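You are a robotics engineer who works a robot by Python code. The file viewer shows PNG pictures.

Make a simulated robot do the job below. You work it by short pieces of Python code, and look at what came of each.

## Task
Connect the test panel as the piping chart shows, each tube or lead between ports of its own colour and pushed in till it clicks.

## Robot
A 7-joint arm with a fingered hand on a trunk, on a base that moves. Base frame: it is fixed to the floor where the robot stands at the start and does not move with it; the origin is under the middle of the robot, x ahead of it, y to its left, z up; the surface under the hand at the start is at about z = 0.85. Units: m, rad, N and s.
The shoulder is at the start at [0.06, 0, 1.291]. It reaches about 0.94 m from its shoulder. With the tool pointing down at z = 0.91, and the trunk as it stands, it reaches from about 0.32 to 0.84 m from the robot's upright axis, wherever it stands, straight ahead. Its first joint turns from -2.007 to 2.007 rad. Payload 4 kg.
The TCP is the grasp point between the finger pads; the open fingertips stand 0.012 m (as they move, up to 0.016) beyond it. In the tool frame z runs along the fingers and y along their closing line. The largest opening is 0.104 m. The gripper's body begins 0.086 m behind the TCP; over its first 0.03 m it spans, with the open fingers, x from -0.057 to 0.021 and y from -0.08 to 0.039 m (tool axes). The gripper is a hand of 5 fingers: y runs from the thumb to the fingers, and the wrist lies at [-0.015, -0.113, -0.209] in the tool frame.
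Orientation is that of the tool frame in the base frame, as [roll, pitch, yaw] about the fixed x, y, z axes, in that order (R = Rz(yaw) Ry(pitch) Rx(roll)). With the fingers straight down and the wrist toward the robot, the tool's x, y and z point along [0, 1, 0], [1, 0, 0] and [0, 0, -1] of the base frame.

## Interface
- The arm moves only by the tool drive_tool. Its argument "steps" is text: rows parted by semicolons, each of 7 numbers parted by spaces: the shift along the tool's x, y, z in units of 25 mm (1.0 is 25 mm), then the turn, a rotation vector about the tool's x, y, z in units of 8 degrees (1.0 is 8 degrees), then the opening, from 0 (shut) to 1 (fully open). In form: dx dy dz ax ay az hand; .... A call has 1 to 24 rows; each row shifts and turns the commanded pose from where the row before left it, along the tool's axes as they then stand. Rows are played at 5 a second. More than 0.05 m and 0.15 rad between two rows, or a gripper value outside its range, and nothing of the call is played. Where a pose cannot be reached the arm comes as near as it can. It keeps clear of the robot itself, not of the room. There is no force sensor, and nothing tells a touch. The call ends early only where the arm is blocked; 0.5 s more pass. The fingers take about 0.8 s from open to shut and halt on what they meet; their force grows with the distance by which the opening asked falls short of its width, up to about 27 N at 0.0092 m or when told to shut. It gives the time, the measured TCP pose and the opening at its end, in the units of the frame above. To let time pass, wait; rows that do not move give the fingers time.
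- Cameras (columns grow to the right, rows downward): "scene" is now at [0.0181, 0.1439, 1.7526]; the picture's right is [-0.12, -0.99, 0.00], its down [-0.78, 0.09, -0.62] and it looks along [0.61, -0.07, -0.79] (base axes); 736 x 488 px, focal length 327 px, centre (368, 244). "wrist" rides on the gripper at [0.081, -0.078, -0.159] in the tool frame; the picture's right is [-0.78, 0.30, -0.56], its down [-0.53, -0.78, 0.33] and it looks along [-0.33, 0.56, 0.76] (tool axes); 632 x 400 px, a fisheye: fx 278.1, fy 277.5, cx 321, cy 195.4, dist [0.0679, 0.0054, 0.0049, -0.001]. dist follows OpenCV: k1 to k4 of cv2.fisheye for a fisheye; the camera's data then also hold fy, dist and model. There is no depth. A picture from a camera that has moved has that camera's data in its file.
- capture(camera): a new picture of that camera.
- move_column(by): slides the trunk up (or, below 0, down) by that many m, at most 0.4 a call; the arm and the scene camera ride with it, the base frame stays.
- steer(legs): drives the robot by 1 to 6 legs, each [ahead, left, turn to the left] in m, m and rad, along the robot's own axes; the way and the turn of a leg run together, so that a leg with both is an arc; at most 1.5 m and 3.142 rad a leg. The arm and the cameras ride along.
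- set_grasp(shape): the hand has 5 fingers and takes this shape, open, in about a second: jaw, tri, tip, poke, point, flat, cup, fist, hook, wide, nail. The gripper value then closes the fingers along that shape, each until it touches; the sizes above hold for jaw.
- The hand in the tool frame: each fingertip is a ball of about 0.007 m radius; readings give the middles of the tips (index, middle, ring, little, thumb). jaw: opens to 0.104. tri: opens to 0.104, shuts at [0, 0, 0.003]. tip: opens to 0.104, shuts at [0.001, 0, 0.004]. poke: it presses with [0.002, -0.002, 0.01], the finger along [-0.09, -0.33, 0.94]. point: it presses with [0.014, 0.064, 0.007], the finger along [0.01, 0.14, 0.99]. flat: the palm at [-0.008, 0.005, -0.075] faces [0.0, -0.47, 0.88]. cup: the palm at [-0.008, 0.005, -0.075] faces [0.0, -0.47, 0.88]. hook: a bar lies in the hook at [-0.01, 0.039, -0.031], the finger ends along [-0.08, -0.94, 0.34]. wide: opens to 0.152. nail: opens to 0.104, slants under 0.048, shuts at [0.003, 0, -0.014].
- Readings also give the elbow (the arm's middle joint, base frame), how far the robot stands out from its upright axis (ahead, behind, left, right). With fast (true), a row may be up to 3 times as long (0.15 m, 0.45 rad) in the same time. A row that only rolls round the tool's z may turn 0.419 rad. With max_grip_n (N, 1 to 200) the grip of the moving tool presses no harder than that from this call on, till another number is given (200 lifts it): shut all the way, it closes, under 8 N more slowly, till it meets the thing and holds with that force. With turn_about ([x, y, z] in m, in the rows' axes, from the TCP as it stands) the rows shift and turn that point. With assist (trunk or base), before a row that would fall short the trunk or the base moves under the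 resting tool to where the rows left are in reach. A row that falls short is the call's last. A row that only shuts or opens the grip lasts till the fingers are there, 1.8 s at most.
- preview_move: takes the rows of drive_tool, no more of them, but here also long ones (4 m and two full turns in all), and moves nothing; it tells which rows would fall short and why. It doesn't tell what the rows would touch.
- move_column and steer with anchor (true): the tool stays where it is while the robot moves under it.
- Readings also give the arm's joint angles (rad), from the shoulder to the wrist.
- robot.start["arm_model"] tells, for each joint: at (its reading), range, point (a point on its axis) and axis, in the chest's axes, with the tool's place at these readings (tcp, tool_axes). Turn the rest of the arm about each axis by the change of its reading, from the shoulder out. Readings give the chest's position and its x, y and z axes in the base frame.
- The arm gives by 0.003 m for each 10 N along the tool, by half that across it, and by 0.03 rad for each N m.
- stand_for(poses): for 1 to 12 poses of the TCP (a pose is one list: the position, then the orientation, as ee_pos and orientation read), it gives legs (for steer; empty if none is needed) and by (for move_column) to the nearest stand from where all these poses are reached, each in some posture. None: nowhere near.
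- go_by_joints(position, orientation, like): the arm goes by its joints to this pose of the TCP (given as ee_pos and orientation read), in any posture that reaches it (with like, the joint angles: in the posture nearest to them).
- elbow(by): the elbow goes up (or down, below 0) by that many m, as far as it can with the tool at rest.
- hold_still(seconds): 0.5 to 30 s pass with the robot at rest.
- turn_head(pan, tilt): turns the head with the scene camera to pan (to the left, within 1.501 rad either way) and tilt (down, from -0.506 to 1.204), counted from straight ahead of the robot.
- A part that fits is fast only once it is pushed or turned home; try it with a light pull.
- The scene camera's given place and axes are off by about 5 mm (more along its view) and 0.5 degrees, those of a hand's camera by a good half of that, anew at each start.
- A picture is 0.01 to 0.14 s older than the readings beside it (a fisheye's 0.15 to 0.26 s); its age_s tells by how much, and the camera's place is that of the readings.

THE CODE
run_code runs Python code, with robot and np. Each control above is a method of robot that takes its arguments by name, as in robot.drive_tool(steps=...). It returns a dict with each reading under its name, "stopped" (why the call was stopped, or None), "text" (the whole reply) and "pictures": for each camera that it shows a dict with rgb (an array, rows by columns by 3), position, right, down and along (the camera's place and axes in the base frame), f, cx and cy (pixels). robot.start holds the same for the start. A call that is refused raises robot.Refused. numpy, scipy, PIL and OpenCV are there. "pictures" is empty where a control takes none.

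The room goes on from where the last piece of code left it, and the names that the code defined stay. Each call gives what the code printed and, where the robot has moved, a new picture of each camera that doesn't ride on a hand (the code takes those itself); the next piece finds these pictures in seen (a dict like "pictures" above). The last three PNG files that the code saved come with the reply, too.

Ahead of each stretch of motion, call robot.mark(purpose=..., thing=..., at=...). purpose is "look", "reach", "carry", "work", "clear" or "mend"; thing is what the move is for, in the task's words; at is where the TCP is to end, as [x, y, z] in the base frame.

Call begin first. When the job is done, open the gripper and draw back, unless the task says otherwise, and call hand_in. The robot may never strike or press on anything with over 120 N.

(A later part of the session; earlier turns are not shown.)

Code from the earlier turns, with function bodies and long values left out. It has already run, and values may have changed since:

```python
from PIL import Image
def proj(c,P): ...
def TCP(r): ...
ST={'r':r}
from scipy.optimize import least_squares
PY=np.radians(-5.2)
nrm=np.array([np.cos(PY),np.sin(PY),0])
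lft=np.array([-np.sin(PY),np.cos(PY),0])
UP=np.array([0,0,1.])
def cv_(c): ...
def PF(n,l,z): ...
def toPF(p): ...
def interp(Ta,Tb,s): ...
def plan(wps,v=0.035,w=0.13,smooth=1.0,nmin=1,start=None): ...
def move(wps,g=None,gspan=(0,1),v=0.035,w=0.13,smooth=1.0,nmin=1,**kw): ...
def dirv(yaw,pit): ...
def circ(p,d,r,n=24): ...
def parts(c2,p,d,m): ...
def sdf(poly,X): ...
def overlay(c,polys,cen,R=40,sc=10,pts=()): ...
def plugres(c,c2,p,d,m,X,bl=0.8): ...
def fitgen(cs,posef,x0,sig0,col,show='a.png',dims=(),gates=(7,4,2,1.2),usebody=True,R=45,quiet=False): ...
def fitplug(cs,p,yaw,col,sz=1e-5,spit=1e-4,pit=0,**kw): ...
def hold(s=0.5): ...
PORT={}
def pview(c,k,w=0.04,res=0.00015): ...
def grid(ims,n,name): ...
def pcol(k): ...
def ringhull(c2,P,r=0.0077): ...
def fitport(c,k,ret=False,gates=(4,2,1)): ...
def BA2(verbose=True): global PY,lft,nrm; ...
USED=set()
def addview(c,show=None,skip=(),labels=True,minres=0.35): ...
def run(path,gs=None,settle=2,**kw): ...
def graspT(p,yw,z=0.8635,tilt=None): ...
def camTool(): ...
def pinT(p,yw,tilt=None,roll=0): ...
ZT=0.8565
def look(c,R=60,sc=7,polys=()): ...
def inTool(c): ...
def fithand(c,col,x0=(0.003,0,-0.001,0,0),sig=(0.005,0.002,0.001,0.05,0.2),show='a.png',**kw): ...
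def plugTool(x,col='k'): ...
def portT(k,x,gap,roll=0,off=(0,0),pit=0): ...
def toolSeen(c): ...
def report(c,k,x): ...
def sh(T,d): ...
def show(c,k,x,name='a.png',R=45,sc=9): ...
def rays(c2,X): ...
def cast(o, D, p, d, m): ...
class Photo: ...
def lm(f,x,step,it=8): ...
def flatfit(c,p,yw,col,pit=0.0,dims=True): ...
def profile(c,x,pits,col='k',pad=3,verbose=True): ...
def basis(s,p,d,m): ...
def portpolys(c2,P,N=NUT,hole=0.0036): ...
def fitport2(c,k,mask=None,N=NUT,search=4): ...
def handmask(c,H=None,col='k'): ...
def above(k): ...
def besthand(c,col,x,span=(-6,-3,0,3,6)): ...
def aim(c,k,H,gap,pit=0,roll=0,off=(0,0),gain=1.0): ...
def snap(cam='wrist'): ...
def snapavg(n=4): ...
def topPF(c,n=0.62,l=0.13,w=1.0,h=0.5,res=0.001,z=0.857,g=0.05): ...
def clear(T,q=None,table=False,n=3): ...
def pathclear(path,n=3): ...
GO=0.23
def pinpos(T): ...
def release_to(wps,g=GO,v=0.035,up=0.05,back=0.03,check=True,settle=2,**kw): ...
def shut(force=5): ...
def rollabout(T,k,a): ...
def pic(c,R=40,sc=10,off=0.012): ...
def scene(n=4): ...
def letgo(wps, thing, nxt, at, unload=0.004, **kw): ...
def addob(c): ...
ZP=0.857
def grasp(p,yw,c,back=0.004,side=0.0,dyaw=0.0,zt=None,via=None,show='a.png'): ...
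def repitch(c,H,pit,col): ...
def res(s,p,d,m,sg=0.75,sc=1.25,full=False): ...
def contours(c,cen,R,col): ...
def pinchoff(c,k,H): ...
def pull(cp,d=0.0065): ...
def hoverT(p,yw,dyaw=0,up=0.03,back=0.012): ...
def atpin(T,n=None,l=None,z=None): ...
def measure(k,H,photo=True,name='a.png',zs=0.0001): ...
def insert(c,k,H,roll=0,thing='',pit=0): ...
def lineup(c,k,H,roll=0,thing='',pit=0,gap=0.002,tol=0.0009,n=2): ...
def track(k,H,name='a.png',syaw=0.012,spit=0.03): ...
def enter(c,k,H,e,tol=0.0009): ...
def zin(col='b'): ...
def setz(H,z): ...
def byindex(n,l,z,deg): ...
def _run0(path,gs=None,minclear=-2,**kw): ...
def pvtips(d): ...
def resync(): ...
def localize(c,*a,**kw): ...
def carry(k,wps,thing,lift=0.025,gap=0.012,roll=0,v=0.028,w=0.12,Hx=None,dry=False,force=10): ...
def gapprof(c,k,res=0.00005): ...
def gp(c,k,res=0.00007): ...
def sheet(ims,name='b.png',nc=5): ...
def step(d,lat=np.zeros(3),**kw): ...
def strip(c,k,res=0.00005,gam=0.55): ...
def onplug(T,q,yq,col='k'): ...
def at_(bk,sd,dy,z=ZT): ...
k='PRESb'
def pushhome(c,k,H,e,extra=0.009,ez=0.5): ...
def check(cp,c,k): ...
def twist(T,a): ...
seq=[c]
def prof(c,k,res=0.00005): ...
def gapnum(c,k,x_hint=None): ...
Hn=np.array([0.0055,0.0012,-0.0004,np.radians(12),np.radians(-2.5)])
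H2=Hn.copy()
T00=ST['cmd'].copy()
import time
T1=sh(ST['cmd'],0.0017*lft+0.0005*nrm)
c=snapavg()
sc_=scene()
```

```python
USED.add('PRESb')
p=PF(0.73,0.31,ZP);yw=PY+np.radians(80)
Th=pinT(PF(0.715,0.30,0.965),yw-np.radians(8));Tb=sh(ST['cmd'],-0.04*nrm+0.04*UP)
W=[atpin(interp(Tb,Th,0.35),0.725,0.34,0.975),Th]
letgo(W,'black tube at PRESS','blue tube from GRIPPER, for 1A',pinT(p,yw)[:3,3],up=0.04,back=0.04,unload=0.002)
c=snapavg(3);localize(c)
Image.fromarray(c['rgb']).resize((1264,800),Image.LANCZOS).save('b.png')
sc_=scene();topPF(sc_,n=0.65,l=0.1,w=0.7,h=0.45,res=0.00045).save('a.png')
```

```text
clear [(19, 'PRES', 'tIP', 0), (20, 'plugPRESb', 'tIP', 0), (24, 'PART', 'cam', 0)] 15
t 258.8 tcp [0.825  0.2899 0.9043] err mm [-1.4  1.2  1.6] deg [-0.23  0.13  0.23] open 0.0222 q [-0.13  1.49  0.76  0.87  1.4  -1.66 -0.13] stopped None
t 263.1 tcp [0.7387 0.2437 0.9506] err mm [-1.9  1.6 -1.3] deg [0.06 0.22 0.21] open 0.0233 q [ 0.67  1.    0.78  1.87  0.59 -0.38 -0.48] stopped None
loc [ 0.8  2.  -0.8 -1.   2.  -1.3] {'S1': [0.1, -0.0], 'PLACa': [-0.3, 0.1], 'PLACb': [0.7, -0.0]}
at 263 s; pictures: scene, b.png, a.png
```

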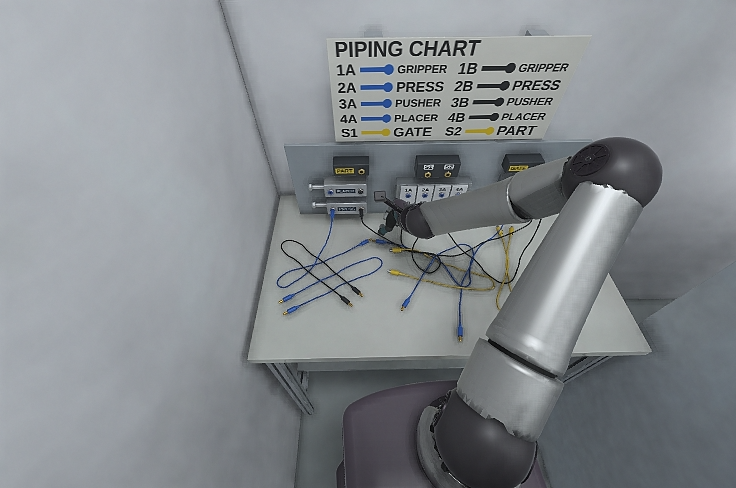

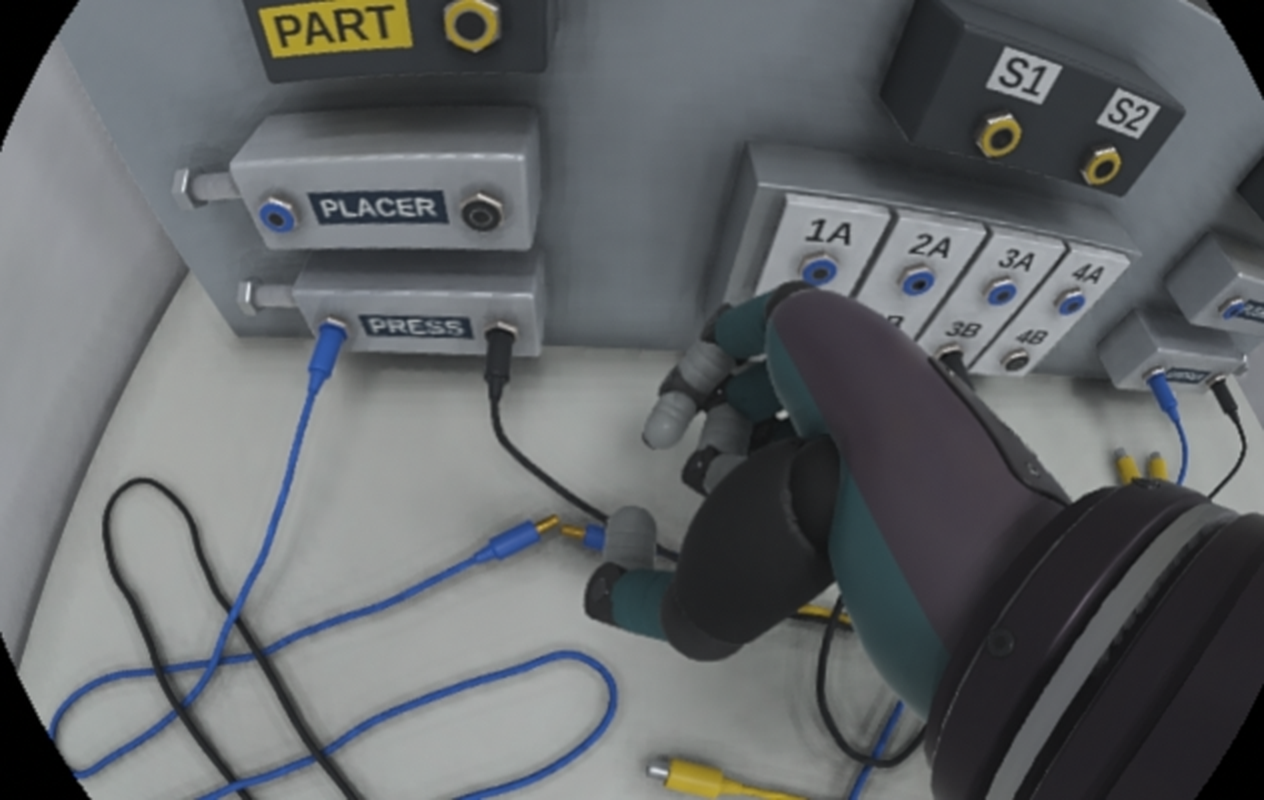

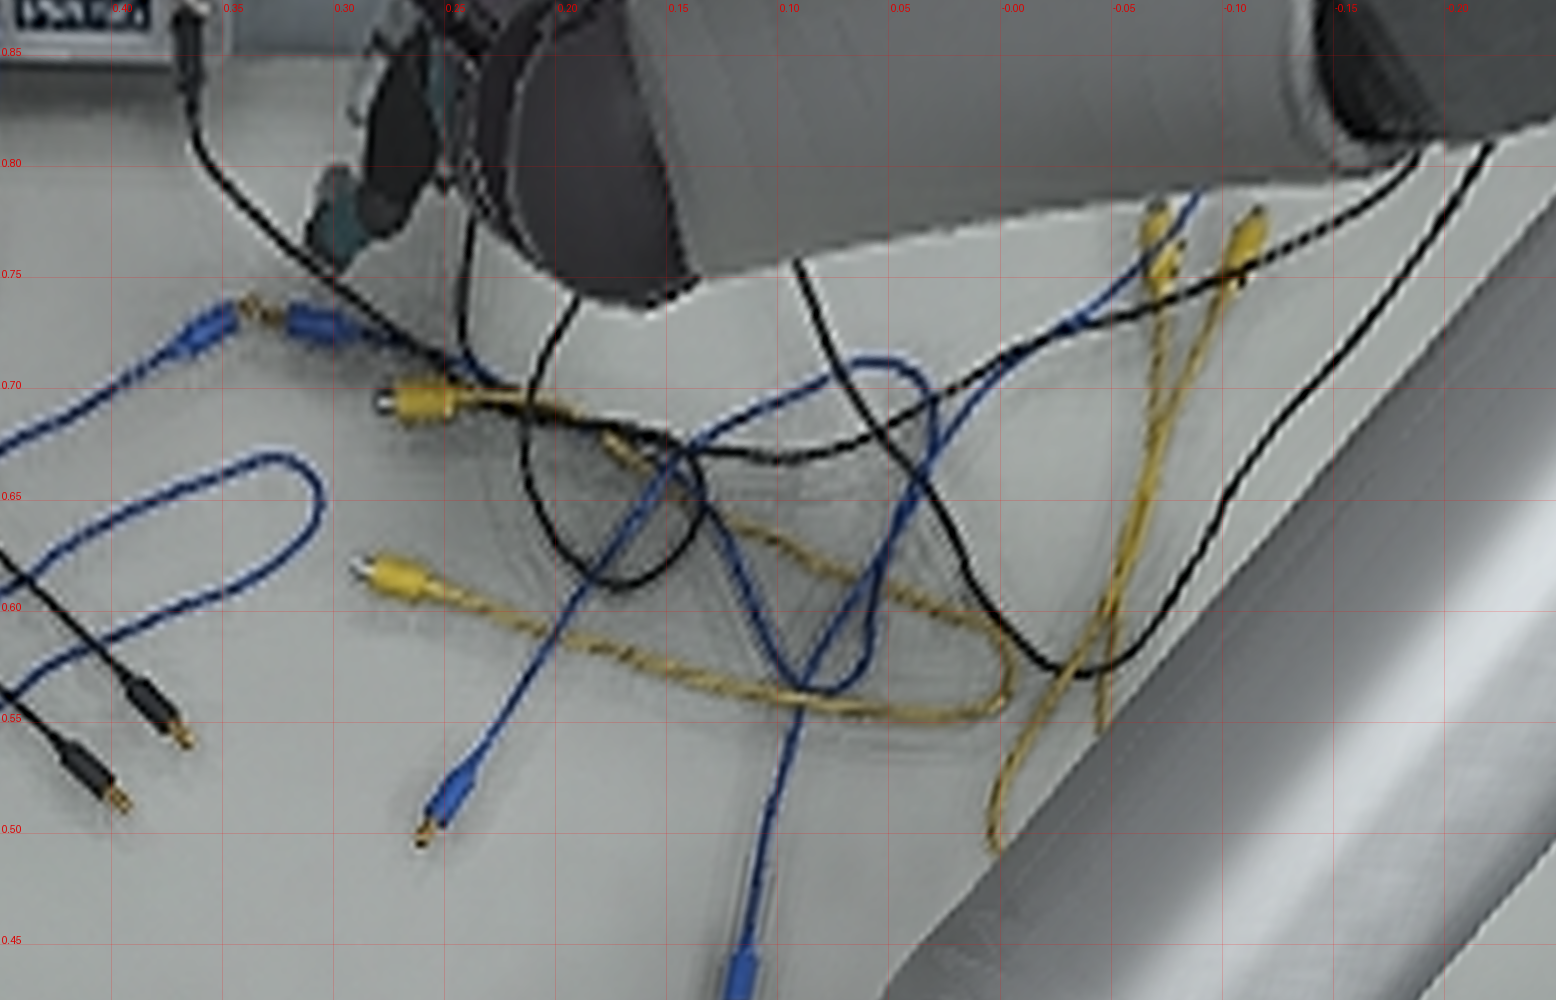

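```python
def ray(c,u,v):
    c2=cv_(c)
    so=least_squares(lambda a:proj(c2,c2['position']+c2['along']+a[0]*c2['right']+a[1]*c2['down'])-[u,v],[(u-c['cx'])/c['f'],(v-c['cy'])/c['f']])
    d=c2['along']+so.x[0]*c2['right']+so.x[1]*c2['down'];return c2['position'],d/np.linalg.norm(d)
def tritube(c,pts,sc,curve):
    cur=np.array([PF(n,l,0.857) for n,l in curve]);cur=np.vstack([np.linspace(a,b,30) for a,b in zip(cur,cur[1:])]);U=proj(cv_(sc),cur)
    for u,v in pts:
        o,d=ray(c,u/2-.25,v/2-.25);zs=np.arange(0.85,0.98,0.001);P=o+d*((zs-o[2])/d[2])[:,None];D=np.linalg.norm(proj(cv_(sc),P)[:,None]-U[None],axis=2).min(1);i=D.argmin();print(np.round(toPF(P[i]),3),round(D[i],2))
tritube(c,[(497,425),(520,461),(560,492),(600,517),(668,553)],sc_,[(0.83,0.365),(0.808,0.361),(0.79,0.345),(0.757,0.308),(0.73,0.275),(0.712,0.248),(0.70,0.235)])
print(toPF(cv_(c)['position']));topPF(c,n=0.73,l=0.31,w=0.16,h=0.12,res=0.00015,g=0.01).save('b.png')
```

```text
[0.762 0.361 0.912] 0.07
[0.743 0.349 0.915] 0.07
[0.732 0.331 0.909] 0.01
[0.725 0.314 0.9  ] 0.05
[0.715 0.282 0.88 ] 0.15
[0.6408 0.3198 1.1271]
at 263 s; pictures: b.png
```

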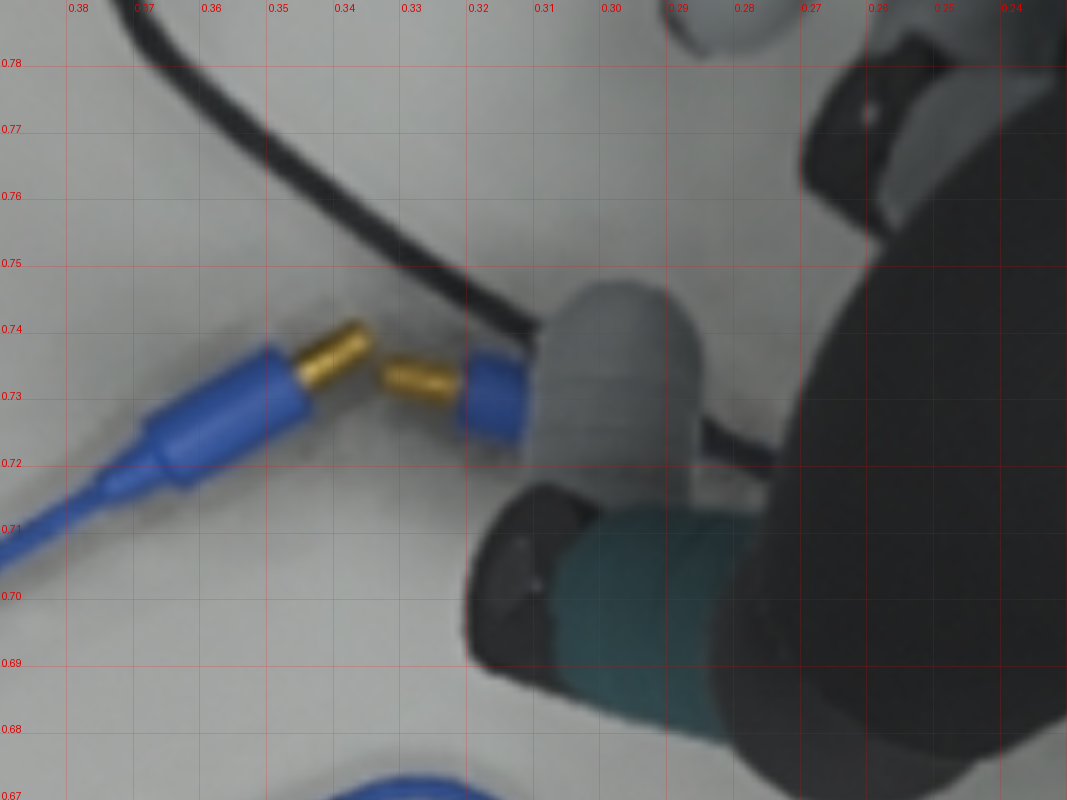

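```python
p,yw,_=fitplug([c],PF(0.7295,0.309,ZP),PY+np.radians(81),'b',gates=(6,3,2,1.2),show=None);print(toPF(p),np.degrees(yw-PY))
p=PF(0.7293,0.3095,ZP);yw=PY+np.radians(81)
def at_(bk,sd,dy,z=ZT):return pinT(np.r_[p[:2],z]-bk*dirv(yw,0)+sd*dirv(yw+np.pi/2,0),yw+np.radians(dy))
W=[at_(-0.003,-0.034,-6,0.925),at_(-0.002,-0.034,-6,0.876),at_(0.004,-0.002,-4,0.873)]
for w_ in W:print(np.round(toPF(pinpos(w_)),3),clear(w_))
path=plan(W,v=0.016,smooth=0.6);print(len(path),pathclear(path))
```

```text
plug [0.7527 0.2454 0.857 ] yaw 71.9 pitch 0.0 sd mm [0.25 0.18 0.01] deg [1. 0.] [(57, 58)]
[0.7288 0.3092 0.857 ] 76.86332448456875
[0.763 0.307 0.925] [(15, 'valve', 'iMCP'), (15, 'vbase', 'iPIP'), (17, 'plug1B', 'lPIP')]
[0.763 0.306 0.876] [(-1, 'plug1B', 'p2'), (14, 'valve', 'iMCP'), (14, 'vbase', 'iPIP')]
[0.731 0.305 0.873] [(29, 'plug1B', 'p2'), (40, 'valve', 'iPIP'), (40, 'vbase', 'iPIP')]
11 [(1, 'plug1B', 'p2', 7), (15, 'valve', 'iMCP', 5), (15, 'vbase', 'iPIP', 5)]
at 263 s; pictures: none, as the robot has not moved
```

```python
p=PF(0.7288,0.3092,ZP);yw=PY+np.radians(77)
W=[at_(-0.008,-0.033,-8,0.925),at_(-0.008,-0.033,-8,0.878),at_(0.002,-0.001,-4,0.874)]
path=plan(W,v=0.016,smooth=0.6);print(len(path),pathclear(path))
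run(path);c=snapavg(3);localize(c)
p,yw,_=fitplug([c],p,yw,'b',gates=(10,6,3,2,1.2));print(toPF(p),np.degrees(yw-PY))
Image.fromarray(c['rgb']).resize((1264,800),Image.LANCZOS).save('b.png')
```

```text
11 [(10, 'plug1B', 'p2', 6), (15, 'vbase', 'iPIP', 5), (17, 'valve', 'iMCP', 5)]
t 265.7 tcp [0.7532 0.2492 0.8603] err mm [-2.2  1.3 -0.6] deg [0.02 0.13 0.19] open 0.0236 q [ 0.65  1.3   0.78  1.74  0.39 -0.47 -0.48] stopped None
loc [-0.2 -0.1 -0.4 -1.1  0.4 -0.3] {'1A': [0.0, -0.0], '2A': [-0.1, -0.1], '3A': [0.1, 0.1]}
plug [0.7586 0.2521 0.857 ] yaw 62.5 pitch -0.0 sd mm [0.08 0.1  0.01] deg [0.3 0. ] [(60, 185)]
[0.7342 0.3163 0.857 ] 67.46818020354688
at 266 s; pictures: scene, a.png, b.png
```

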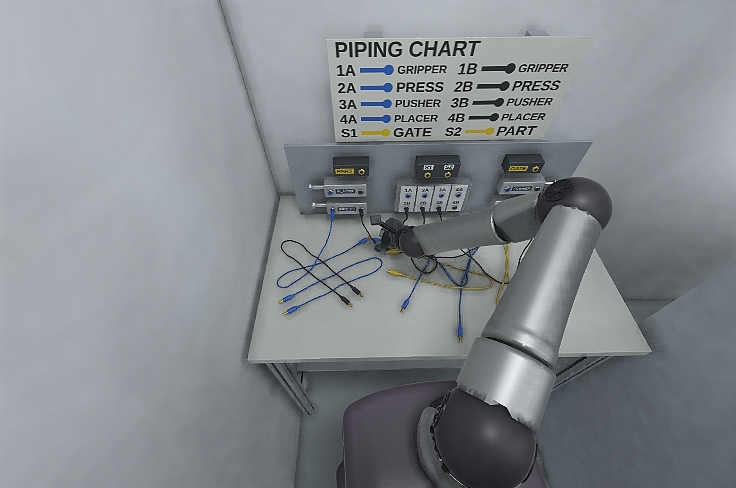

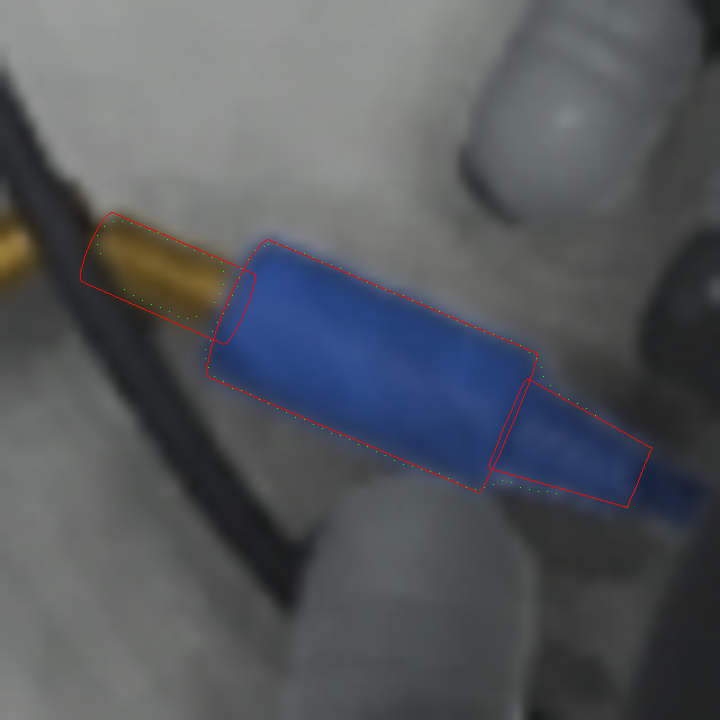

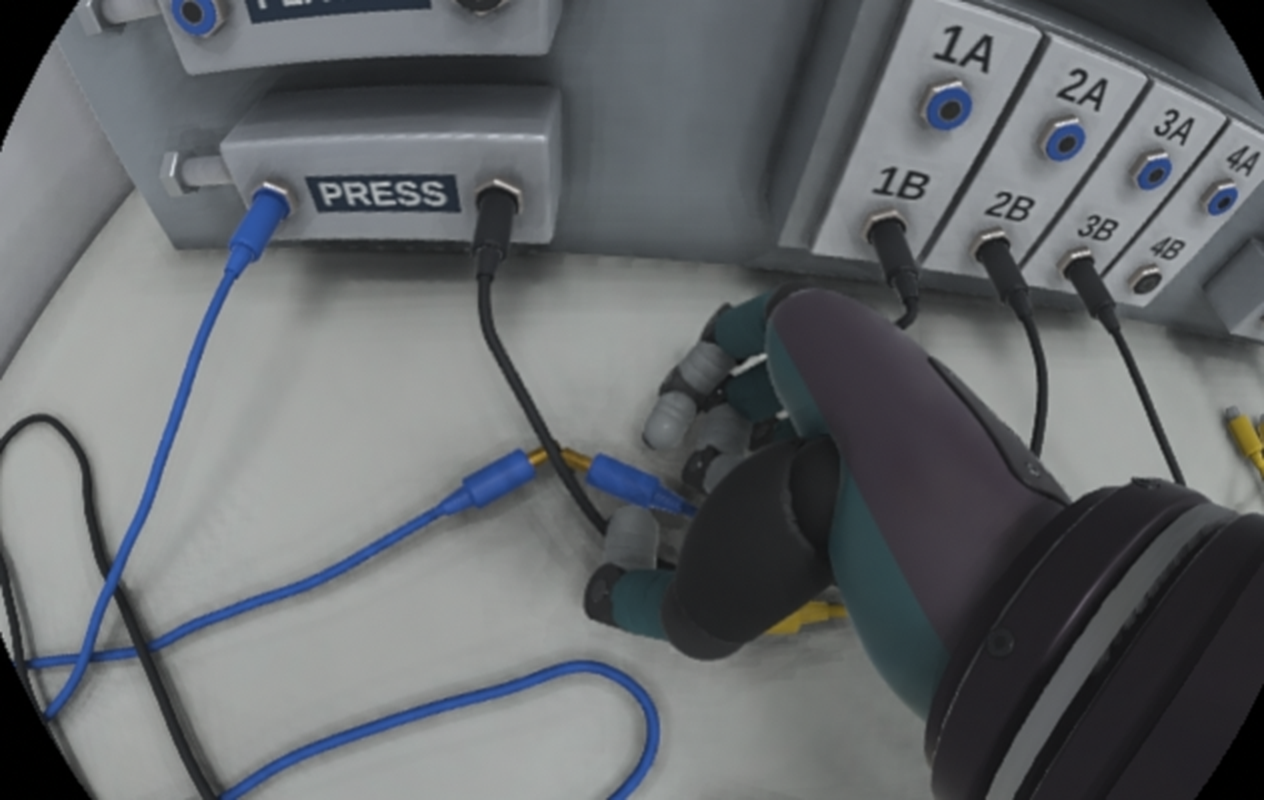

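```python
Tg,c1=grasp(p,yw,c,dyaw=np.radians(-3),side=-0.0015,via=0.009*UP,show='b.png')
```

```text
clear [(33, 'plug1B', 'iMCP', 0), (39, 'valve', 'iPIP', 1), (40, 'vbase', 'iPIP', 1)]
t 266.9 tcp [0.7618 0.2511 0.8455] err mm [-1.8  0.4  2.1] deg [0.23 0.24 0.18] open 0.0243 q [ 0.59  1.34  0.78  1.71  0.45 -0.62 -0.42] stopped None
pinch z 0.8586 [0.0026, 0.0188, -0.0142] [0.003, -0.0196, -0.016]
at 267 s; pictures: scene, b.png
```

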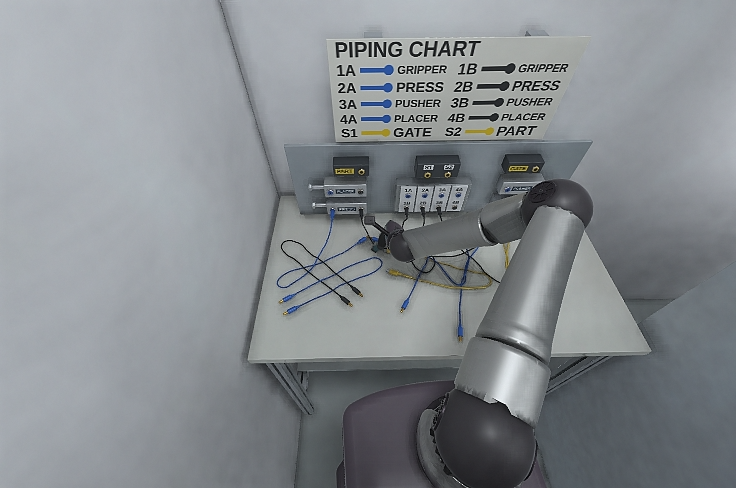

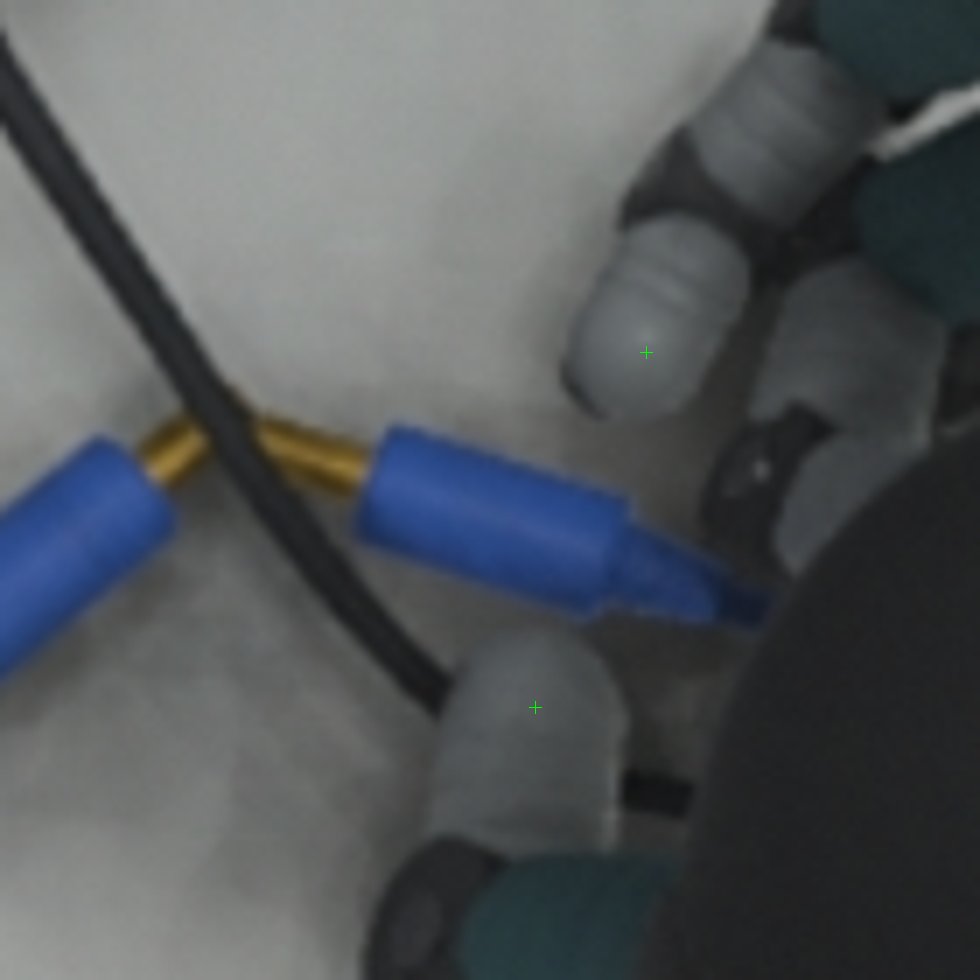

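```python
T0=ST['cmd'];f_=dirv(yw,0)
run([sh(T0,0.004*UP),sh(T0,0.004*UP+0.004*f_),sh(T0,0.0045*f_)],[GO,0.19,0.17],settle=1);c1=snapavg(3);print('pinch z %.4f'%pinpos(TCP(ST['r']))[2]);look(c1,70,7).save('b.png')
x=fithand(c1,'b',x0=(0.005,0,-0.002,np.radians(3),0),sig=(0.005,0.003,0.0001,0.2,0.003),show=None,gates=(6,3,2,1.2))
```

```text
t 268.2 tcp [0.7631 0.2564 0.8451] err mm [-2.6  1.7  1.7] deg [0.16 0.23 0.32] open 0.0185 q [ 0.58  1.34  0.78  1.71  0.46 -0.62 -0.42] stopped None
pinch z 0.8582
in hand mm [ 8.   0.6 -2. ] yaw,pitch [-0.8 -0. ] sd [0.1 0.1 0.1] [0.3 0.2] tip [31.9  0.3 -2. ] [(75, 180)] tips [[1.1, -16.7, 0.9], [0.0, 15.6, 2.8]]
at 268 s; pictures: scene, b.png
```

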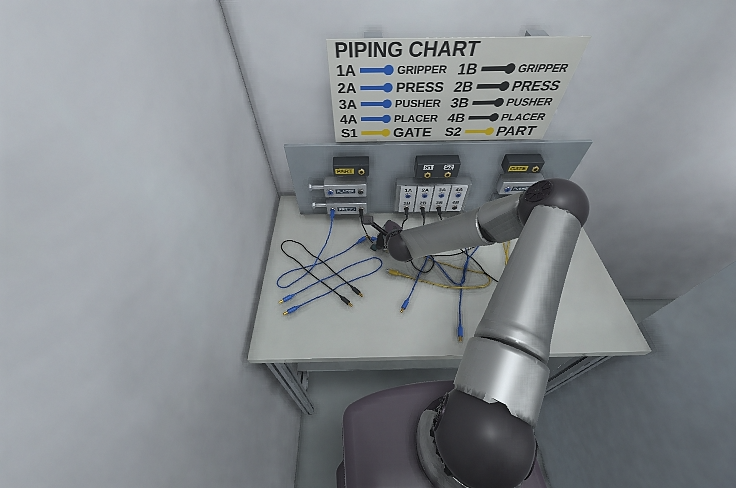

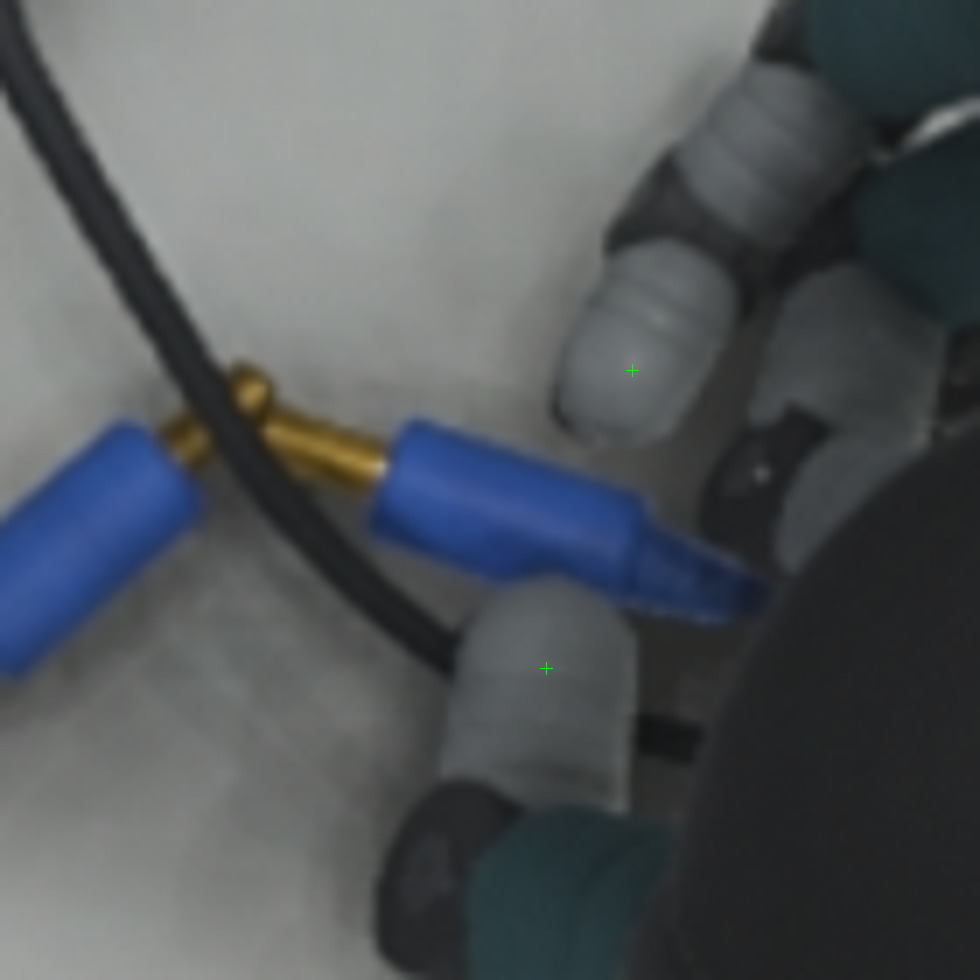

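```python
shut(3)
T0=ST['cmd'];q0_=toPF(pinpos(T0));print(q0_)
Tf=pinT(PF(0.766,0.302,0.8562),PY+np.radians(52))
W=[sh(T0,0.018*UP-0.004*lft),atpin(interp(T0,Tf,0.9),z=0.885),sh(Tf,0.012*UP),Tf]
path=plan(W,v=0.012,w=0.09,smooth=0.6);print(len(path),pathclear(path))
robot.mark(purpose='carry',thing='blue tube from GRIPPER to 1A',at=(PORT['1A']-0.03*nrm).tolist())
run(path);c=snapavg();print('pinch z %.4f'%pinpos(TCP(ST['r']))[2]);look(c,70,7).save('b.png')
H=fithand(c,'b',x0=(0.008,0.001,zin(),np.radians(3),0),sig=(0.005,0.003,0.0001,0.2,0.1),show='a.png',gates=(6,3,2,1.2));H[2]=zin();H=besthand(c,'b',H)
```

```text
t 269.4 tcp [0.7634 0.2562 0.8453] err mm [-2.3  1.5  1.9] deg [0.16 0.23 0.32] open 0.0082 q [ 0.58  1.34  0.78  1.71  0.46 -0.62 -0.42] stopped None
[0.0031, 0.01, -0.0141] [0.0025, -0.0123, -0.0151]
[0.7383 0.315  0.8565]
8 [(10, 'valve', 'iPIP', 5), (15, 'vbase', 'iPIP', 5), (17, 'plug1B', 'iMCP', 5)]
t 271.5 tcp [0.7915 0.2402 0.8447] err mm [-1.6  1.6  1.6] deg [-0.21  0.08  0.32] open 0.0076 q [ 0.5   1.35  0.76  1.62  0.62 -0.75 -0.37] stopped None
pinch z 0.8578
in hand mm [ 7.6  0.6 -1.8] yaw,pitch [ 1.6 -0.3] sd [0.1 0.1 0.1] [0.9 1.8] tip [31.4  1.3 -1.9] [(91, 170)] tips [[2.0, -10.4, 1.0], [-0.1, 11.8, 1.2]]
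photo {-6: 50.0, -3: 20.0, 0: 4.0, 3: 0.0, 6: 14.0} -> mm [ 7.7  0.9 -1.8] yaw,pitch [2.  1.9]
at 272 s; pictures: scene, b.png, a.png
```

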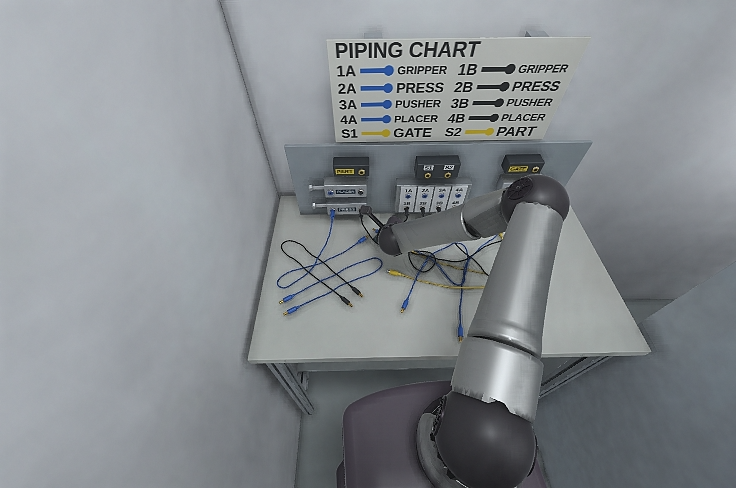

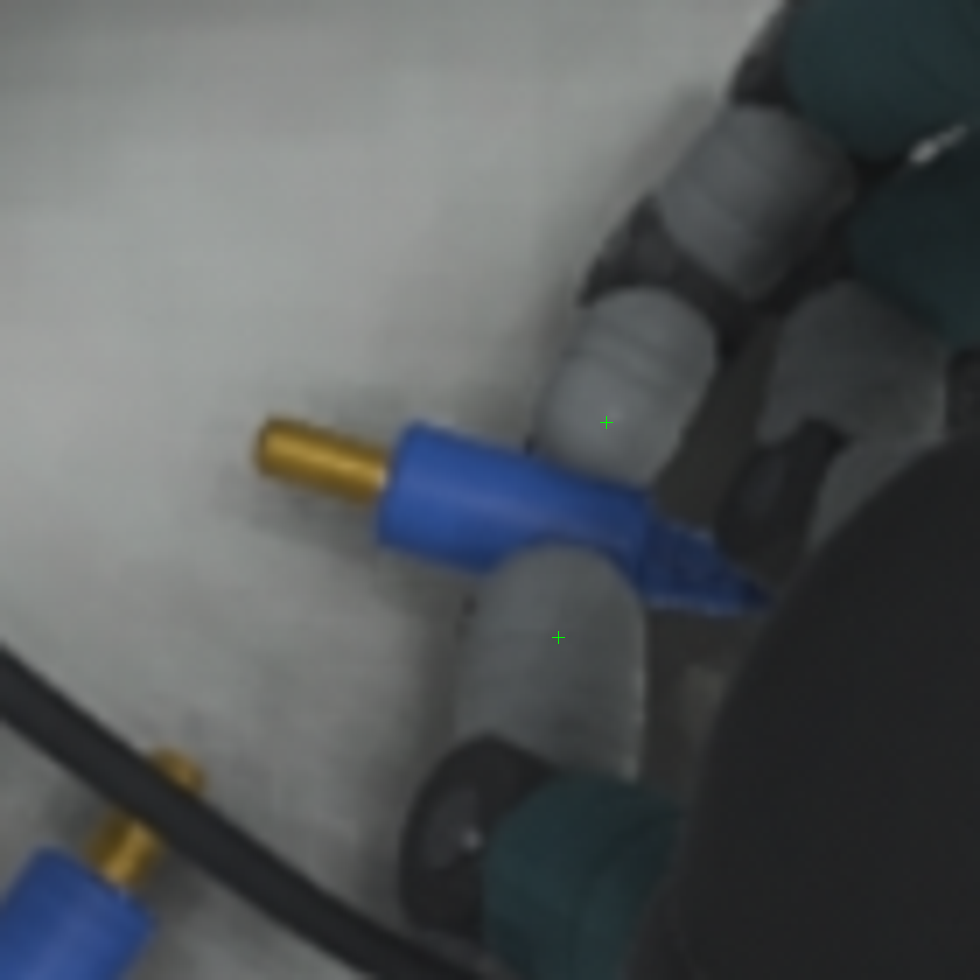

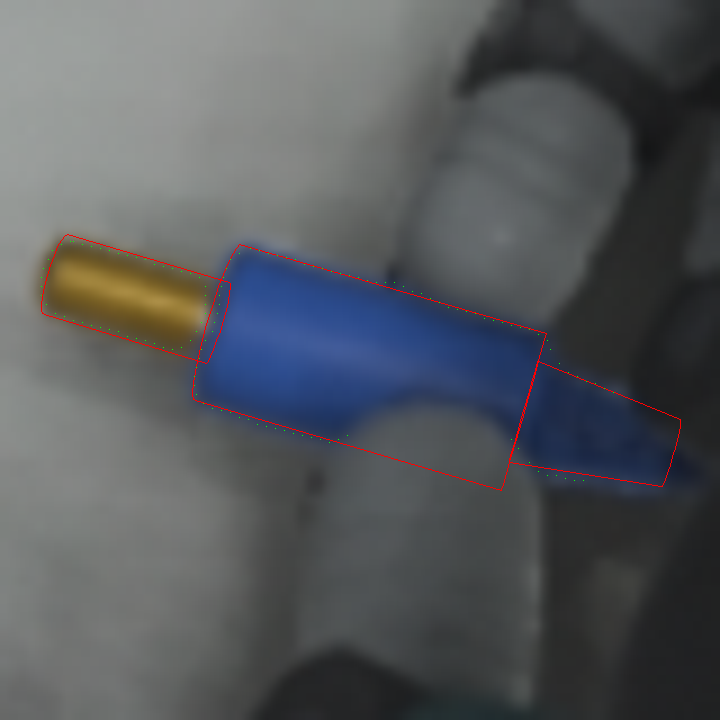

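```python
k='1A';ROLL=np.radians(3);H=setz(H,-0.0020);H[3]=np.radians(4);H[4]=np.radians(3)
c,H,e=carry(k,[(0.15,0.745,0.295,0.935),(0.7,0.735,0.245,0.975)],'blue tube from GRIPPER to 1A',lift=0.022*UP-0.004*nrm,roll=ROLL,Hx=H)
Image.fromarray(c['rgb']).resize((1264,800),Image.LANCZOS).save('b.png')
```

```text
end clear [(13, 'valve', 'tIP'), (21, 'vbase', 'tIP'), (33, 'chart', 'cam')]
[(12, 'valve', 'iPIP', 2), (17, 'plug1B', 'iMCP', 0), (17, 'vbase', 'iPIP', 1)] 15
every row is in reach

t 275.1 tcp [0.783  0.1603 0.96  ] err mm [-3.1  3.9  0.1] deg [-0.15  0.27 -0.02] open 0.0057 q [ 0.4   1.16  0.9   1.46  1.44 -1.38 -0.22] stopped None
in hand mm [ 8.2  1.1 -2. ] yaw,pitch [1.1 7.6] sd [0.2 0.1 0.1] [1.6 3.4] tip [31.9  1.6  1.2] [(92, 155)] tips [[1.8, -9.6, 0.1], [-0.1, 12.3, 1.6]]
photo {2: 34.0, 5: 10.0, 8: 0.0, 11: 49.0, 14: 99.0} -> mm [ 8.3  1.4 -2. ] yaw,pitch [0.7 7. ]
loc [ 1.2  0.3  0.4 -1.4  3.3 -0.4] {'1A': [0.2, -0.1], 'S1': [-1.2, 0.8]}
tip rel. port (n,l,z) mm [-15.6   1.7   1. ] dir yaw,pitch [-3.5  3.4] seen-cmd [-4.2  2.6 -0.3] [-0.26  0.41  0.  ]
at 275 s; pictures: scene, a.png, b.png
```

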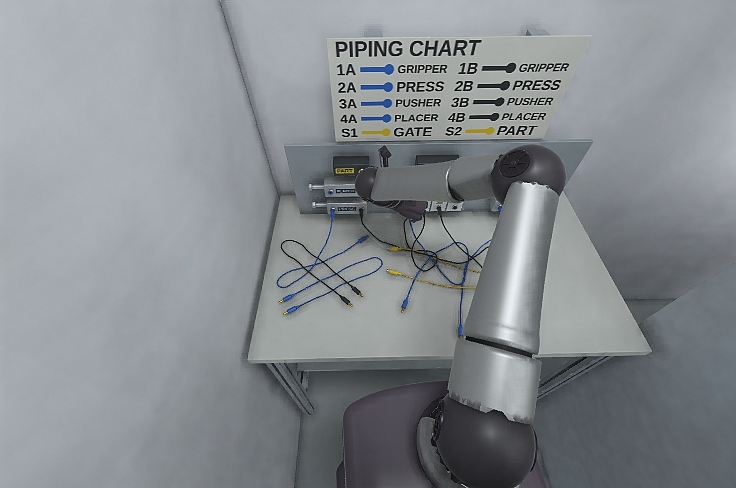

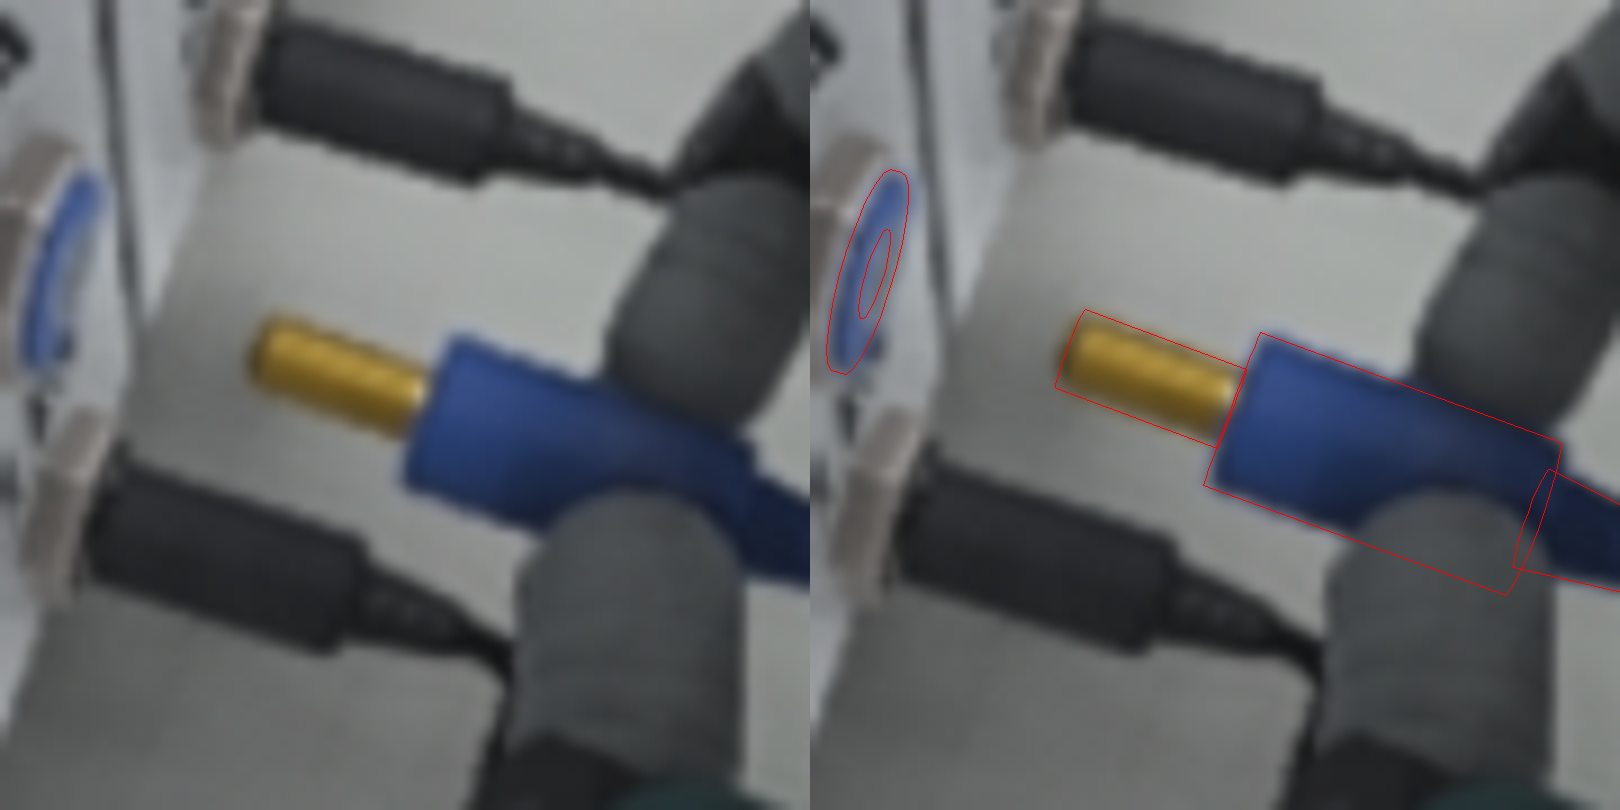

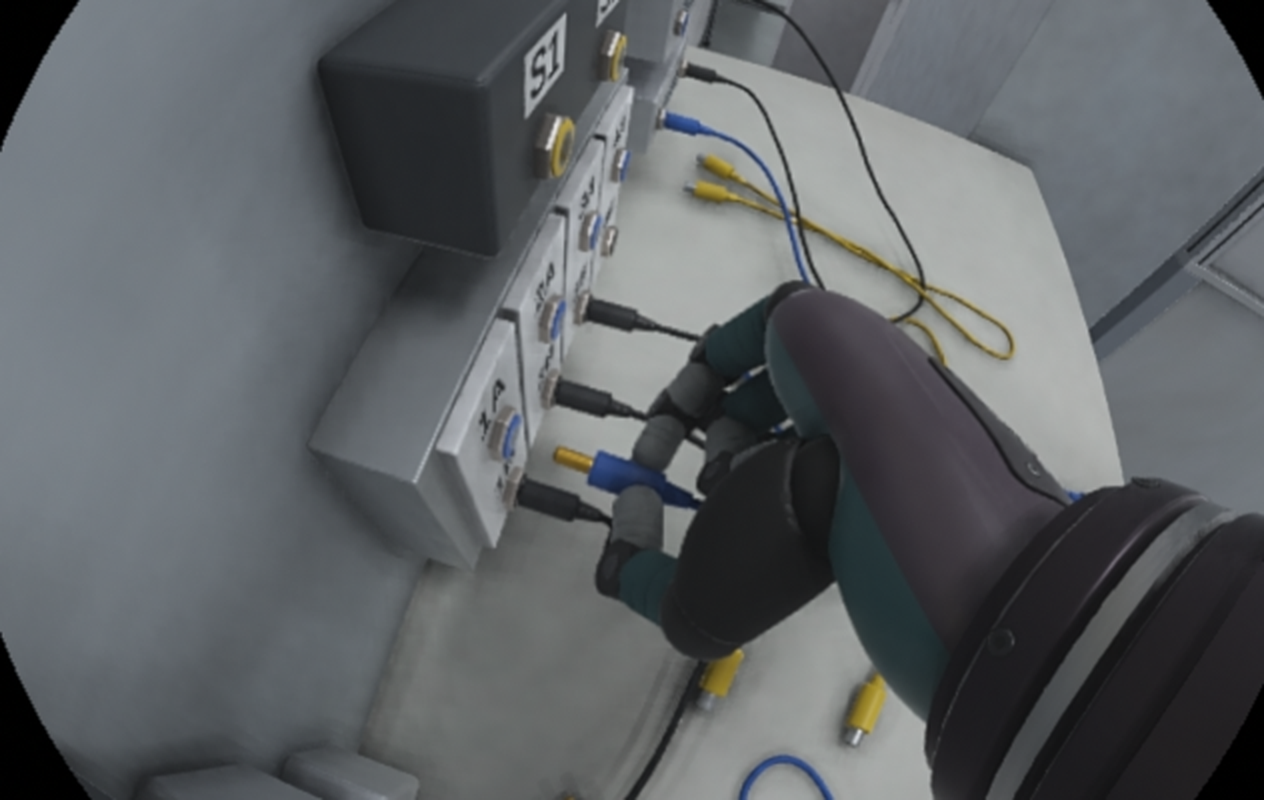

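```python
H=setz(H,-0.0016);e=report(c,k,H)
c,H,e=lineup(c,k,H,ROLL,'blue tube to 1A',gap=0.0005)
```

```text
tip rel. port (n,l,z) mm [-15.6   1.9   1.5] dir yaw,pitch [-3.5  3.4] seen-cmd [-4.2  2.6 -0.3] [-0.26  0.41  0.  ]
clear [(15, 'valve', 'tIP'), (23, 'vbase', 'tIP'), (26, 'chart', 'cam')]
t 276.3 tcp [0.7955 0.1547 0.9605] err mm [-0.4  2.7  0.3] deg [-0.11 -0.16 -0.18] open 0.0057 q [ 0.41  1.17  0.91  1.41  1.46 -1.35 -0.36] stopped None
in hand mm [ 8.   1.6 -1.6] yaw,pitch [0.4 7.9] sd [0.1 0.1 0.1] [2.3 4.7] tip [31.7  1.7  1.7] [(91, 145)] tips [[1.8, -9.6, 0.1], [-0.1, 12.3, 1.6]]
photo {2: 33.0, 5: 7.0, 8: 0.0, 11: 49.0, 14: 107.0} -> mm [ 8.2  1.5 -1.6] yaw,pitch [0.3 6.8]
loc [ 0.4  0.6  0.7 -1.7  3.8 -2.3] {'1A': [0.2, -0.0], 'S1': [-1.1, 0.7]}
tip rel. port (n,l,z) mm [-3.  -0.7  0.5] dir yaw,pitch [-0.6 -0.1] seen-cmd [-2.4  2.2  0. ] [-0.14 -0.09 -0.22]
at 276 s; pictures: scene, a.png
```

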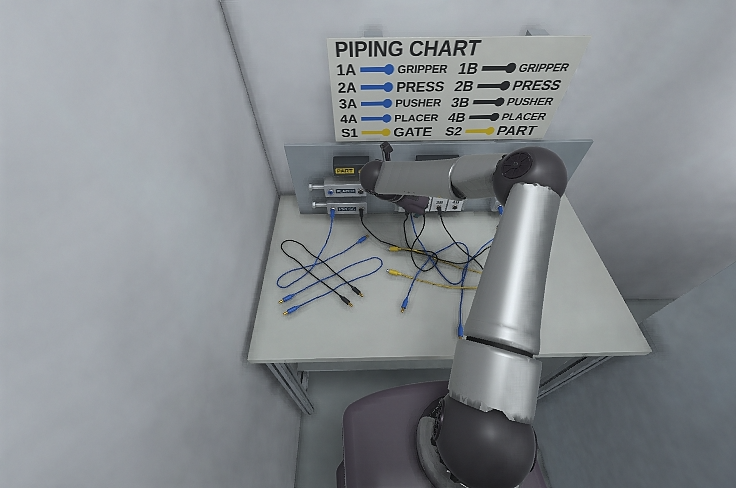

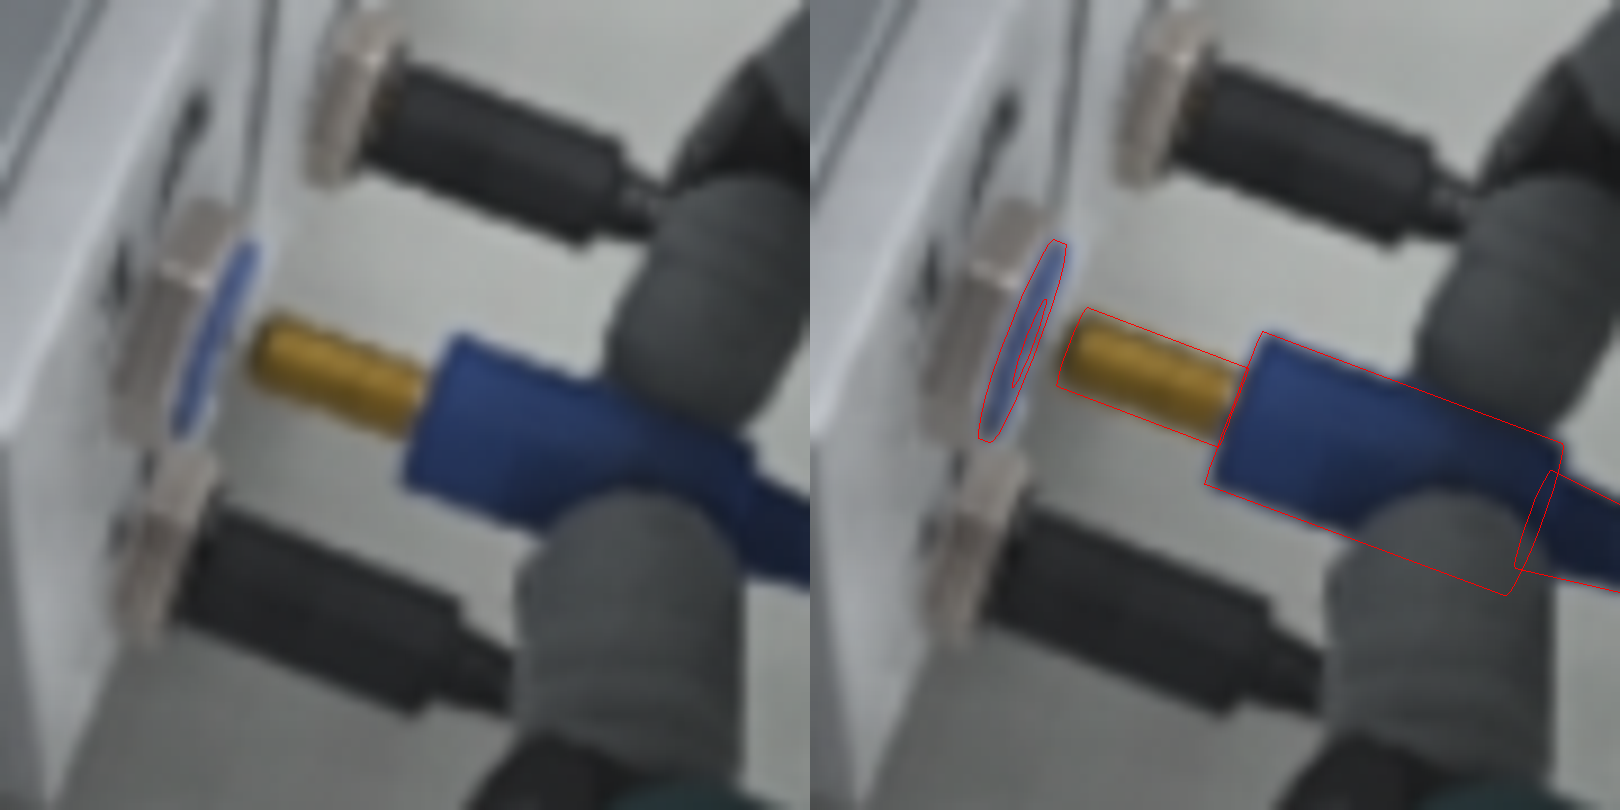

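```python
cfree=c
c,H2,e,ok=enter(c,k,H,e,tol=0.0008);print(ok)
```

```text
t 277.1 tcp [0.7948 0.1543 0.9599] err mm [-3.   1.7  0.2] deg [-0.03 -0.34 -0.24] open 0.0057 q [ 0.41  1.18  0.91  1.4   1.46 -1.35 -0.36] stopped None
in hand mm [ 7.8  1.6 -1.6] yaw,pitch [-0.1  6.8] sd [0.1 0.1 0.1] [0.3 0.2] tip [31.6  1.5  1.2] [(87, 150)] tips [[1.8, -9.6, 0.1], [-0.1, 12.3, 1.6]]
loc [ 0.5 -0.1  0.8 -0.7 -0.3 -0.4] {'1A': [0.1, -0.0], 'S1': [-1.5, 0.2]}
tip rel. port (n,l,z) mm [-1.6 -0.6  0.4] dir yaw,pitch [-1.   0.1] seen-cmd [-2.4  1.7  0.2] [-0.09 -0.29 -0.18]
t 278.7 tcp [0.8005 0.1546 0.959 ] err mm [-2.4  2.1 -0.5] deg [-0.13 -0.33 -0.18] open 0.0056 q [ 0.4   1.18  0.91  1.38  1.46 -1.35 -0.38] stopped None
in hand mm [ 6.8  1.4 -1.6] yaw,pitch [-1.3  6.8] sd [0.1 0.1 0.1] [0.4 0.2] tip [30.5  0.9  1.2] [(60, 142)] tips [[1.8, -9.6, 0.1], [-1.2, 11.6, 1.0]]
loc [ 1.  -1.5  0.4  1.6  1.2 -0.1] {'1A': [0.0, -0.1]}
tip rel. port (n,l,z) mm [ 2.  -0.8 -0.4] dir yaw,pitch [-2.2  0.1] seen-cmd [-2.9  1.7 -0.4] [-0.23 -0.29 -0.21]
True
at 279 s; pictures: scene, a.png, b.png
```

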